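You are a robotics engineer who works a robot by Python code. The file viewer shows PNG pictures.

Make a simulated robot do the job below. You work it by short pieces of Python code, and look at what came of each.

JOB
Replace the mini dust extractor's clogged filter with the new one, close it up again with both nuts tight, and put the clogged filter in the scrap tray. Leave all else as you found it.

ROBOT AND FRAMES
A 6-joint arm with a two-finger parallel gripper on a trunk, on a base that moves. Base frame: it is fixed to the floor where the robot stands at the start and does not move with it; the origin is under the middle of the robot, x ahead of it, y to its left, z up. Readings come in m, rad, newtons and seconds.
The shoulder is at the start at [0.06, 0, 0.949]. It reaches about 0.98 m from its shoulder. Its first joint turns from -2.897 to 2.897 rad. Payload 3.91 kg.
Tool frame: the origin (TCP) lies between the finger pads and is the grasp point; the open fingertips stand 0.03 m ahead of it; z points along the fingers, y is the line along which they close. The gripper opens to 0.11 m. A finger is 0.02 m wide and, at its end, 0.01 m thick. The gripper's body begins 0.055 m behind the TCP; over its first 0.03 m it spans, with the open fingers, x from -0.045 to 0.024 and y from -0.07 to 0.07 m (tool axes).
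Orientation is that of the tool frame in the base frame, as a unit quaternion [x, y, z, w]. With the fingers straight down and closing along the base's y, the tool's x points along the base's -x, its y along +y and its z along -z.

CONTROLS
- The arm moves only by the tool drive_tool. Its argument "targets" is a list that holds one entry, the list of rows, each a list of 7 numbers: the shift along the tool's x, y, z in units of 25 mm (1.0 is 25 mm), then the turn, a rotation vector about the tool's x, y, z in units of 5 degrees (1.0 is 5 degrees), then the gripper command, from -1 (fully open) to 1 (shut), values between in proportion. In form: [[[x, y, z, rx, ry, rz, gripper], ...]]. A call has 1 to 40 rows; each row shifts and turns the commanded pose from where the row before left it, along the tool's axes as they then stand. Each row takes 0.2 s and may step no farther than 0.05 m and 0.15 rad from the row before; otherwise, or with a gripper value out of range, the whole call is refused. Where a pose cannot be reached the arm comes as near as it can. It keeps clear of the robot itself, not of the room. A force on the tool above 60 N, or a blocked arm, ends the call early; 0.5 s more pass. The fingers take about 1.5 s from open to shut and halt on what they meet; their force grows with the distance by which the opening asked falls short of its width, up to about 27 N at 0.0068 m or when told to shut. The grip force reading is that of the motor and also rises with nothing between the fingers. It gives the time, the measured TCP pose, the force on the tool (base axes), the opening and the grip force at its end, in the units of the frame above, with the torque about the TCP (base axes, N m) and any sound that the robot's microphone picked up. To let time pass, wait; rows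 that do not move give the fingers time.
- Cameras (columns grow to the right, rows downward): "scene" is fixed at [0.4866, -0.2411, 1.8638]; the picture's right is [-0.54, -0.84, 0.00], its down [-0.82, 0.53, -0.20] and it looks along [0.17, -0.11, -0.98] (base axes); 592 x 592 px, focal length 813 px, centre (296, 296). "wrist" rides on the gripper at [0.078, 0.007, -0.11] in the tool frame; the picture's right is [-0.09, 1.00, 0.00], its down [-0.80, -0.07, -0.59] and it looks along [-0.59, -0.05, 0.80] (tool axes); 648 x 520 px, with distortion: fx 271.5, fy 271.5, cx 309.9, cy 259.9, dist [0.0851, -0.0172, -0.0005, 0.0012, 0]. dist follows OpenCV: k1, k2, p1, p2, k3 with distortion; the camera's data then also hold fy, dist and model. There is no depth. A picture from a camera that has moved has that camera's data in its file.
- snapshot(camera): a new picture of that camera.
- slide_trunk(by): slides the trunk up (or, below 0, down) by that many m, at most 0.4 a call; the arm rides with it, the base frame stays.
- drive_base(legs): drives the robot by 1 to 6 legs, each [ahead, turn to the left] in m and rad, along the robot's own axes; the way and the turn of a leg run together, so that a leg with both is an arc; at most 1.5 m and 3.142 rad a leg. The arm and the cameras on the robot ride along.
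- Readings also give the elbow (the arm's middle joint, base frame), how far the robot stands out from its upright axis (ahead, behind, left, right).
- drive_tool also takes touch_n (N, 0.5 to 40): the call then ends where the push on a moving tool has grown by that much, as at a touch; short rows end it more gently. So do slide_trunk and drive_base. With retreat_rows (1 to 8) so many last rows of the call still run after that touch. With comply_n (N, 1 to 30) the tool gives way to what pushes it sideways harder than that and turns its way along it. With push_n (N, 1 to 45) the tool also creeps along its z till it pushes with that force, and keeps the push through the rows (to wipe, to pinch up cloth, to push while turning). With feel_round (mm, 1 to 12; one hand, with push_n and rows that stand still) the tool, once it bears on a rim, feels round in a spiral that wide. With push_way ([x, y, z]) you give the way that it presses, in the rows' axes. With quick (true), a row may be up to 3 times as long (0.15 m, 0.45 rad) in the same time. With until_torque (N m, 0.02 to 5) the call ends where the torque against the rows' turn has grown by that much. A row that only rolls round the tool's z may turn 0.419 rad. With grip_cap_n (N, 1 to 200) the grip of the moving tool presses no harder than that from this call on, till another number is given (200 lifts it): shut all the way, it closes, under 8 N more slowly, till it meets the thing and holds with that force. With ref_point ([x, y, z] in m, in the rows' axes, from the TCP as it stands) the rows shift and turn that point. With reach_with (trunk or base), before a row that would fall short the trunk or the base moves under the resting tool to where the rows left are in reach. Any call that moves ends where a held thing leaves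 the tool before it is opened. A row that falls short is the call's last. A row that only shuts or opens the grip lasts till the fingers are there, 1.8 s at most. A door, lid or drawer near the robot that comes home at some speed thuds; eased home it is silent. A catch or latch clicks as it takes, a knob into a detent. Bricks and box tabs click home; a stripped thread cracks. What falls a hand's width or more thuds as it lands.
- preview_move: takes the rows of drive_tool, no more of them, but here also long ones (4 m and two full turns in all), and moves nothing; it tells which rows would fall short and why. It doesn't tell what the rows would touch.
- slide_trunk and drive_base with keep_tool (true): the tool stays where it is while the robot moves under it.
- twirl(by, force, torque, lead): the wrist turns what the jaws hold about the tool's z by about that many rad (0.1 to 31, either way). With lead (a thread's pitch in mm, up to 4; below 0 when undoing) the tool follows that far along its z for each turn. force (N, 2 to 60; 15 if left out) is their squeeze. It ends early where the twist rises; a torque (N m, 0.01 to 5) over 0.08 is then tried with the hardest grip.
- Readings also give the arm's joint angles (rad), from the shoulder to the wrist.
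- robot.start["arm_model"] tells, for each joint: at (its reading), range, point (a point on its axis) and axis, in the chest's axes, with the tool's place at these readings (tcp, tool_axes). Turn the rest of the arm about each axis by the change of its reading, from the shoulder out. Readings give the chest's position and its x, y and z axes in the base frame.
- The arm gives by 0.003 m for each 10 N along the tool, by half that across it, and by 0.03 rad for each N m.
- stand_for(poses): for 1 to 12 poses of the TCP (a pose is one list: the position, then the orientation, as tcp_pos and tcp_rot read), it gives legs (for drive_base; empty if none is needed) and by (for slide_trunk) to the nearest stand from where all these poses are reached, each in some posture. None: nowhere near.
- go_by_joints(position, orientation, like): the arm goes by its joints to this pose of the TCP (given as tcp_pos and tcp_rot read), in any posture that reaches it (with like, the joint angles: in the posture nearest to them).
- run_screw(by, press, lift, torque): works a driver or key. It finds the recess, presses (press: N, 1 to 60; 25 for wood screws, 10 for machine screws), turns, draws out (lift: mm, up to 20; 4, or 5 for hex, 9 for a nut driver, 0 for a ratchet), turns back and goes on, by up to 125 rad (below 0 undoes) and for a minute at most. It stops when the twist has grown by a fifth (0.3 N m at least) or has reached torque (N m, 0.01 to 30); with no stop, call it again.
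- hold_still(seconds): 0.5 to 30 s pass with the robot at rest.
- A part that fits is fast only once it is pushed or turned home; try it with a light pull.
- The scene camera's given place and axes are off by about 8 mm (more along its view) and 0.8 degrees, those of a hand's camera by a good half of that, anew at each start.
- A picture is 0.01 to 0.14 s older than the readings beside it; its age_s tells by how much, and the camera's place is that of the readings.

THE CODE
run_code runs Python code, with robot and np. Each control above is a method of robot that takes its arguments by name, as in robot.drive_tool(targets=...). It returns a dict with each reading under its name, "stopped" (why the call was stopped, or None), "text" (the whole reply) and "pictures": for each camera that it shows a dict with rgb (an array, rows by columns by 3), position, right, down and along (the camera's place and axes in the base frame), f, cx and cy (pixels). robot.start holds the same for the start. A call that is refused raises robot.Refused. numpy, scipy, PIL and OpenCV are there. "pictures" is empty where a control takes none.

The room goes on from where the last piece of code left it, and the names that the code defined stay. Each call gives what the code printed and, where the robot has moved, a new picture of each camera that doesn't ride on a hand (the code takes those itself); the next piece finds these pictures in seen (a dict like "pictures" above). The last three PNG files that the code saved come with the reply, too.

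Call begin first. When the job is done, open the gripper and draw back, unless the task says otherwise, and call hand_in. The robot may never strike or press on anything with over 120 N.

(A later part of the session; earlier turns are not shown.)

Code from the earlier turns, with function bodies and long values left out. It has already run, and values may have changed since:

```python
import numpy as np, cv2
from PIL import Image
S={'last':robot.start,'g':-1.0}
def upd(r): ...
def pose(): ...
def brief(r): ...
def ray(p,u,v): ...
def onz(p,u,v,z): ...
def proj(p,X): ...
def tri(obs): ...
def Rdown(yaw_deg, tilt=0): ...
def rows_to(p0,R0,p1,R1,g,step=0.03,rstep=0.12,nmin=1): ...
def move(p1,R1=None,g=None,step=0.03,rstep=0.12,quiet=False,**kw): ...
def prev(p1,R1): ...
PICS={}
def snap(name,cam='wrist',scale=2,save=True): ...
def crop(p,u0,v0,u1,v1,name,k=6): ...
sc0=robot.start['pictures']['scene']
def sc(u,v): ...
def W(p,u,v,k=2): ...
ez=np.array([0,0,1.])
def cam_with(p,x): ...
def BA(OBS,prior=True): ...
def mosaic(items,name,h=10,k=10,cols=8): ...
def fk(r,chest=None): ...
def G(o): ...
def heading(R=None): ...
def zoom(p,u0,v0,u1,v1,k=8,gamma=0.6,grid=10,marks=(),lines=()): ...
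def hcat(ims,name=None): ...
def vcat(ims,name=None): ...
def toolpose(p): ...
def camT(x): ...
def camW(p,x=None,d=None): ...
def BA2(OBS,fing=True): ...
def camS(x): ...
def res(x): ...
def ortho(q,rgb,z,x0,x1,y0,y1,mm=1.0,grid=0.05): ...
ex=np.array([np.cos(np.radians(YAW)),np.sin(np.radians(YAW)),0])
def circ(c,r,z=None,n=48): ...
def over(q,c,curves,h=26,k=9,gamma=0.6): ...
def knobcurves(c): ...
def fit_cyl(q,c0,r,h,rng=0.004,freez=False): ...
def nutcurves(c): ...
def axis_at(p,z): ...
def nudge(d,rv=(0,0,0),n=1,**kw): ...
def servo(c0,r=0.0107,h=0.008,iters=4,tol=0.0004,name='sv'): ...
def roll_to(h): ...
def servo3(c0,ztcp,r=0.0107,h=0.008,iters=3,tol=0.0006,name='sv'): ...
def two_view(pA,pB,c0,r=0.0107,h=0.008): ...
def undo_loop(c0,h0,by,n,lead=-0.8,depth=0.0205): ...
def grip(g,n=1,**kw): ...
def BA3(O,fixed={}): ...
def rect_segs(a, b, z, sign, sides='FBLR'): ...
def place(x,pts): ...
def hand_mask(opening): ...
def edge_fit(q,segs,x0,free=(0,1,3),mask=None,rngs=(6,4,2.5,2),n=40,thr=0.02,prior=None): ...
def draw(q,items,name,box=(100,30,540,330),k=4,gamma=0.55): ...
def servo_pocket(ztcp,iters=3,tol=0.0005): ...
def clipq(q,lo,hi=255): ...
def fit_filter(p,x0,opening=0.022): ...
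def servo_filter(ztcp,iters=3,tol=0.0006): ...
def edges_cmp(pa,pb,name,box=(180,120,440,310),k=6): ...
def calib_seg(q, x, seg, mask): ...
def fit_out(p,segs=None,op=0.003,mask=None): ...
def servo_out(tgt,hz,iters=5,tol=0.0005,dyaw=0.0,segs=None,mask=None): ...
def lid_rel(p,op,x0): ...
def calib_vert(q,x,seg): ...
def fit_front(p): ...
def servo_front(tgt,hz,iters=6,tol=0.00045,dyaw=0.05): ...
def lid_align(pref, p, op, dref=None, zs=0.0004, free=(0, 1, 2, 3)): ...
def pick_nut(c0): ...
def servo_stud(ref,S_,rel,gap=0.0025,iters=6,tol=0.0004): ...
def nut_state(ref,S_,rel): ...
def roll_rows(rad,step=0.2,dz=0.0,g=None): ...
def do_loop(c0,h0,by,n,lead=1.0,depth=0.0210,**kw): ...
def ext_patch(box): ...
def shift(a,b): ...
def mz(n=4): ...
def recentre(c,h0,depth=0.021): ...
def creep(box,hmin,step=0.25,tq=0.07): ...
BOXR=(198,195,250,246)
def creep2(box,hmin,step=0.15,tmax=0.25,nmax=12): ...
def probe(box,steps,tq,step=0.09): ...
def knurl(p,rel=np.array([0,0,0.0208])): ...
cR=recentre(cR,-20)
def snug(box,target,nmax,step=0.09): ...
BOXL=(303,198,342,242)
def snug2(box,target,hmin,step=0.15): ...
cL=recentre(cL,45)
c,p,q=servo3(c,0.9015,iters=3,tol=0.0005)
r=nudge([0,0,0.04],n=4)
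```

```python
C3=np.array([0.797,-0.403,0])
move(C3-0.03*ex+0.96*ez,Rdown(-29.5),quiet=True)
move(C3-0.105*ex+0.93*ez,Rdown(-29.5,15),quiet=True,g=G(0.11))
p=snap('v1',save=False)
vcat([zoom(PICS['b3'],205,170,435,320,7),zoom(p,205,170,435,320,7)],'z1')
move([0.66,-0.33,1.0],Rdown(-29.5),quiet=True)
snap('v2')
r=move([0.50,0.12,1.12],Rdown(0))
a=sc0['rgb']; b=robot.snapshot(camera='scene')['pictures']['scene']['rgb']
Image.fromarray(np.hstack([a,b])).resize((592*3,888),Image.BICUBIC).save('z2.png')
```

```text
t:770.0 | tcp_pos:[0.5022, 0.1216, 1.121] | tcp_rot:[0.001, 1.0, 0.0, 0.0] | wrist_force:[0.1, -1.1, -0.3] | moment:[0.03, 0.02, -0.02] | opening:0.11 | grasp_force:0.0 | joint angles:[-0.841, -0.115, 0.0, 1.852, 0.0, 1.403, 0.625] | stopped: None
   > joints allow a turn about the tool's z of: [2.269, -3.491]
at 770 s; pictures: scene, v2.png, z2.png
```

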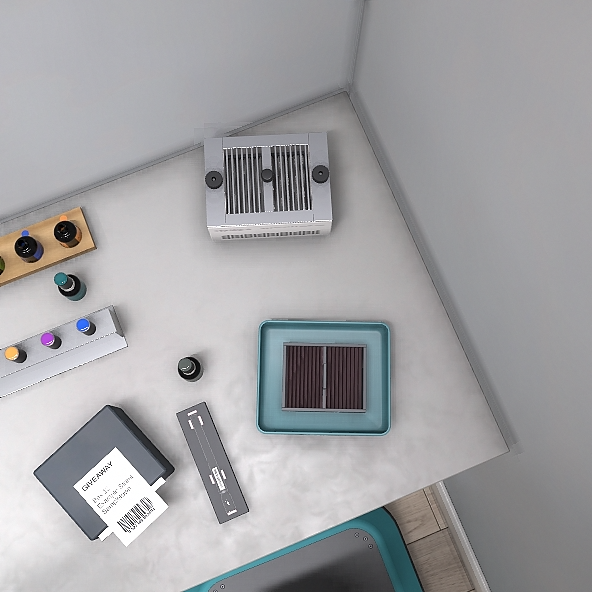

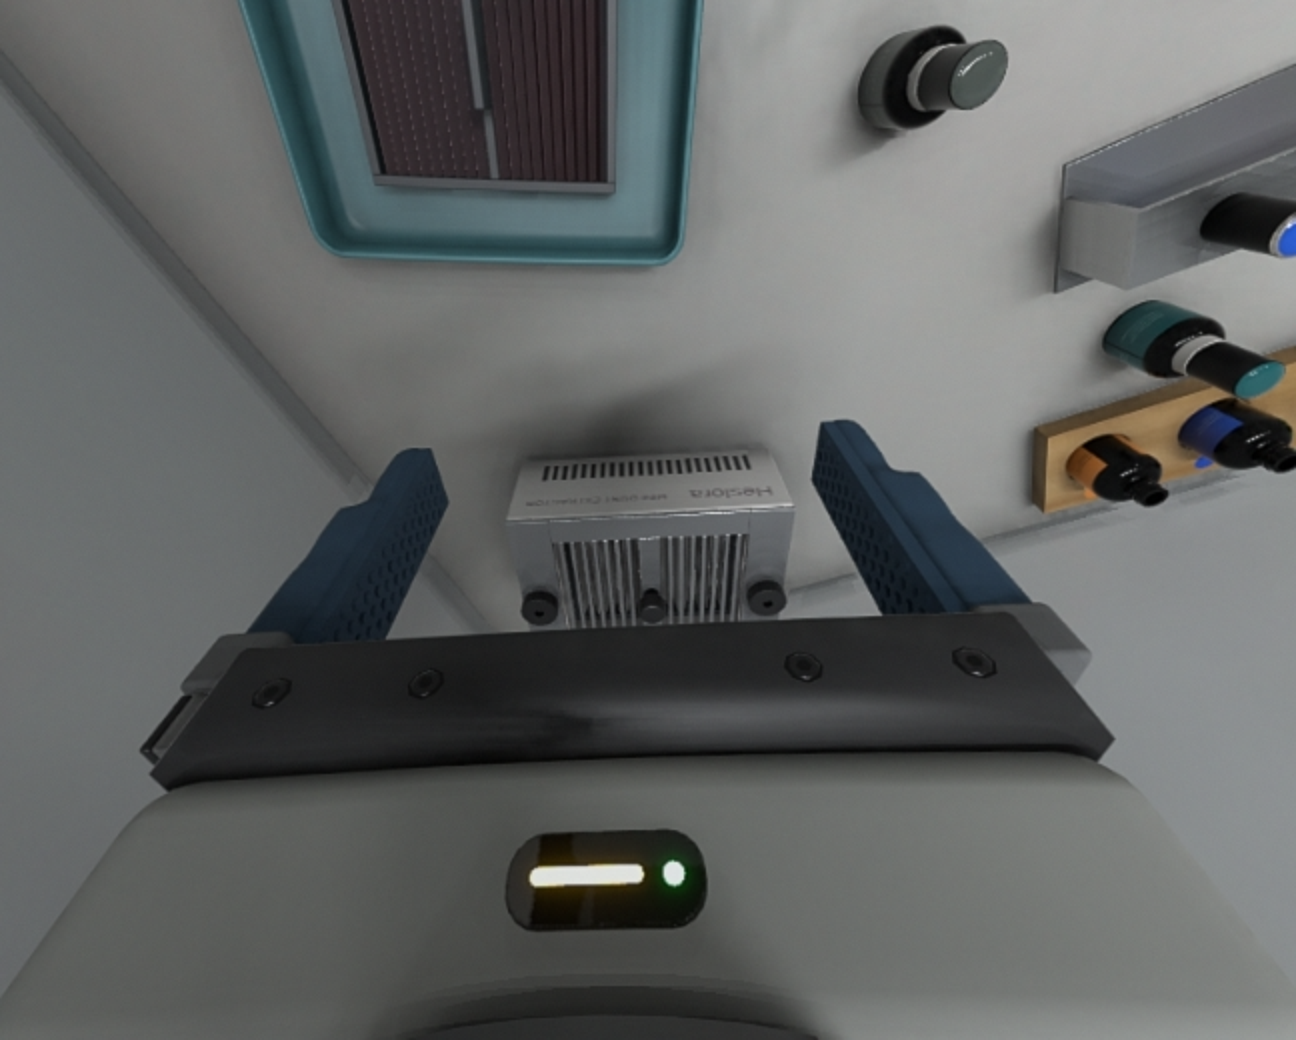

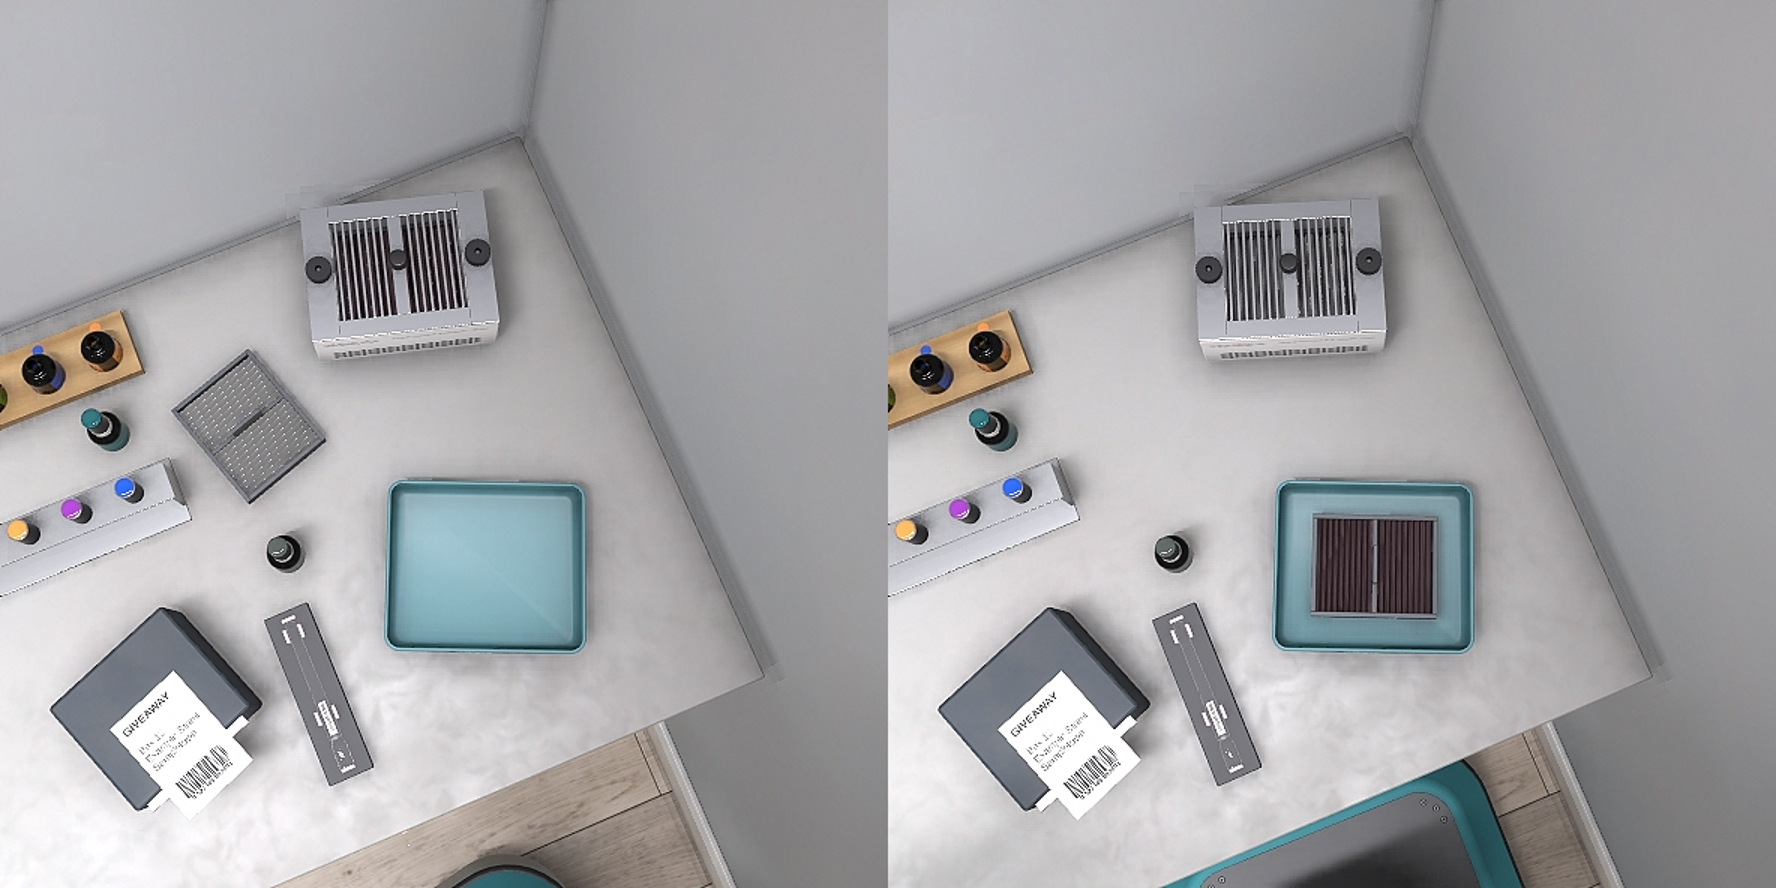

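View /workdir/runs/start0/z1.png

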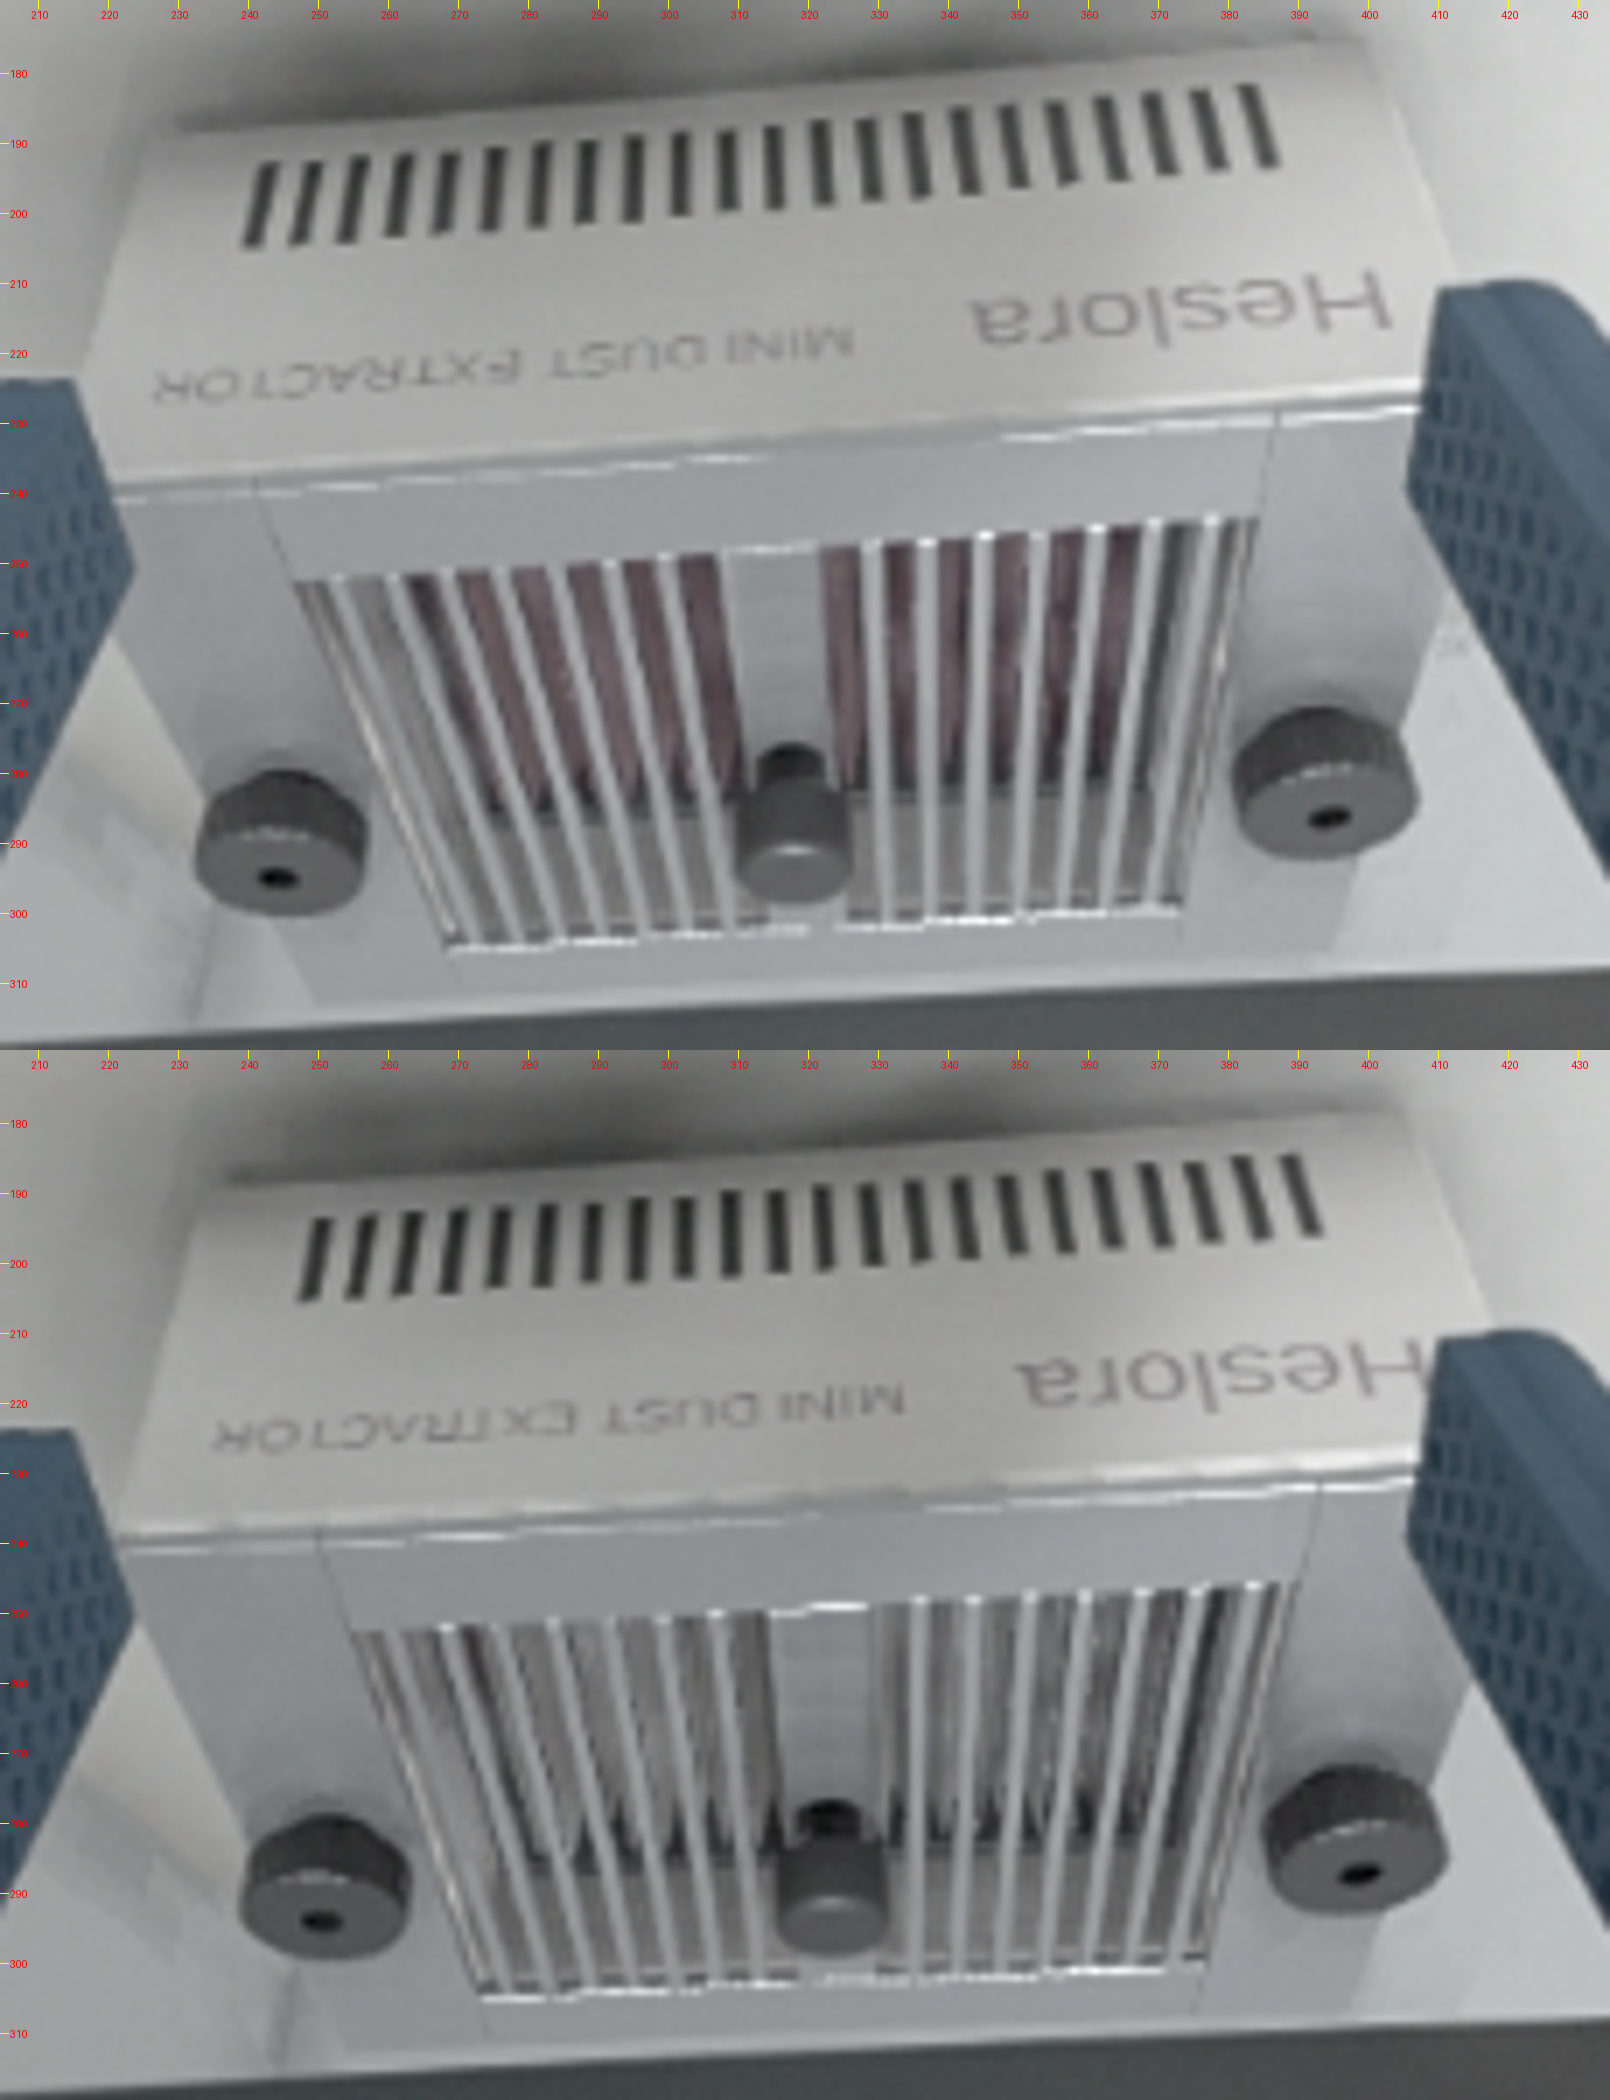

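```python
p=snap('v3'); print(S['last']['opening'])
```

```text
0.11
at 770 s; pictures: v3.png
```

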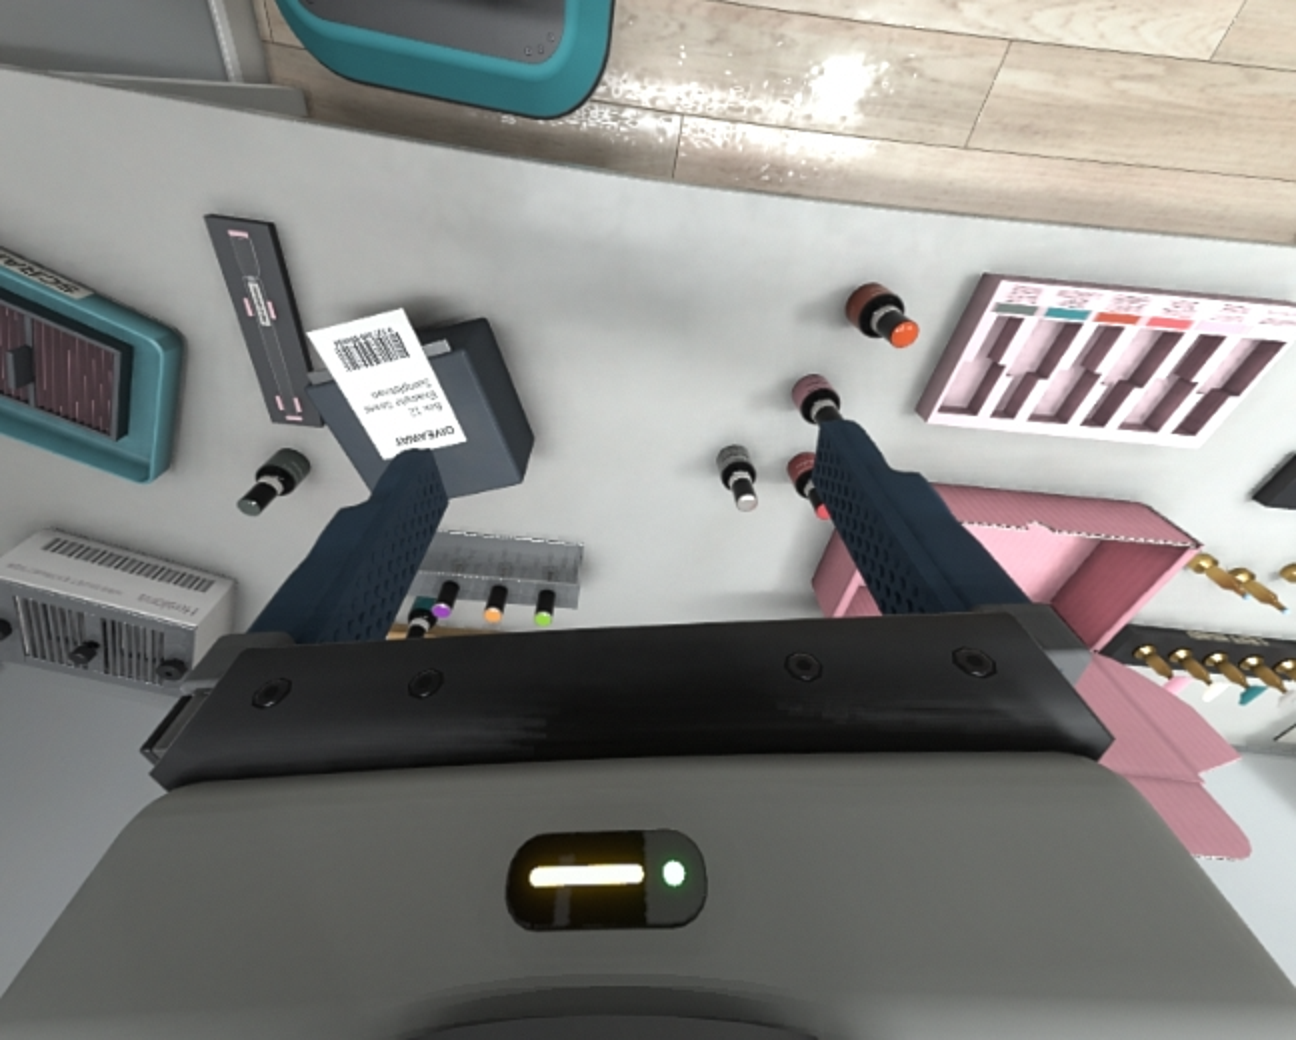

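Request:
hand_in()

```text
Handed in.
```

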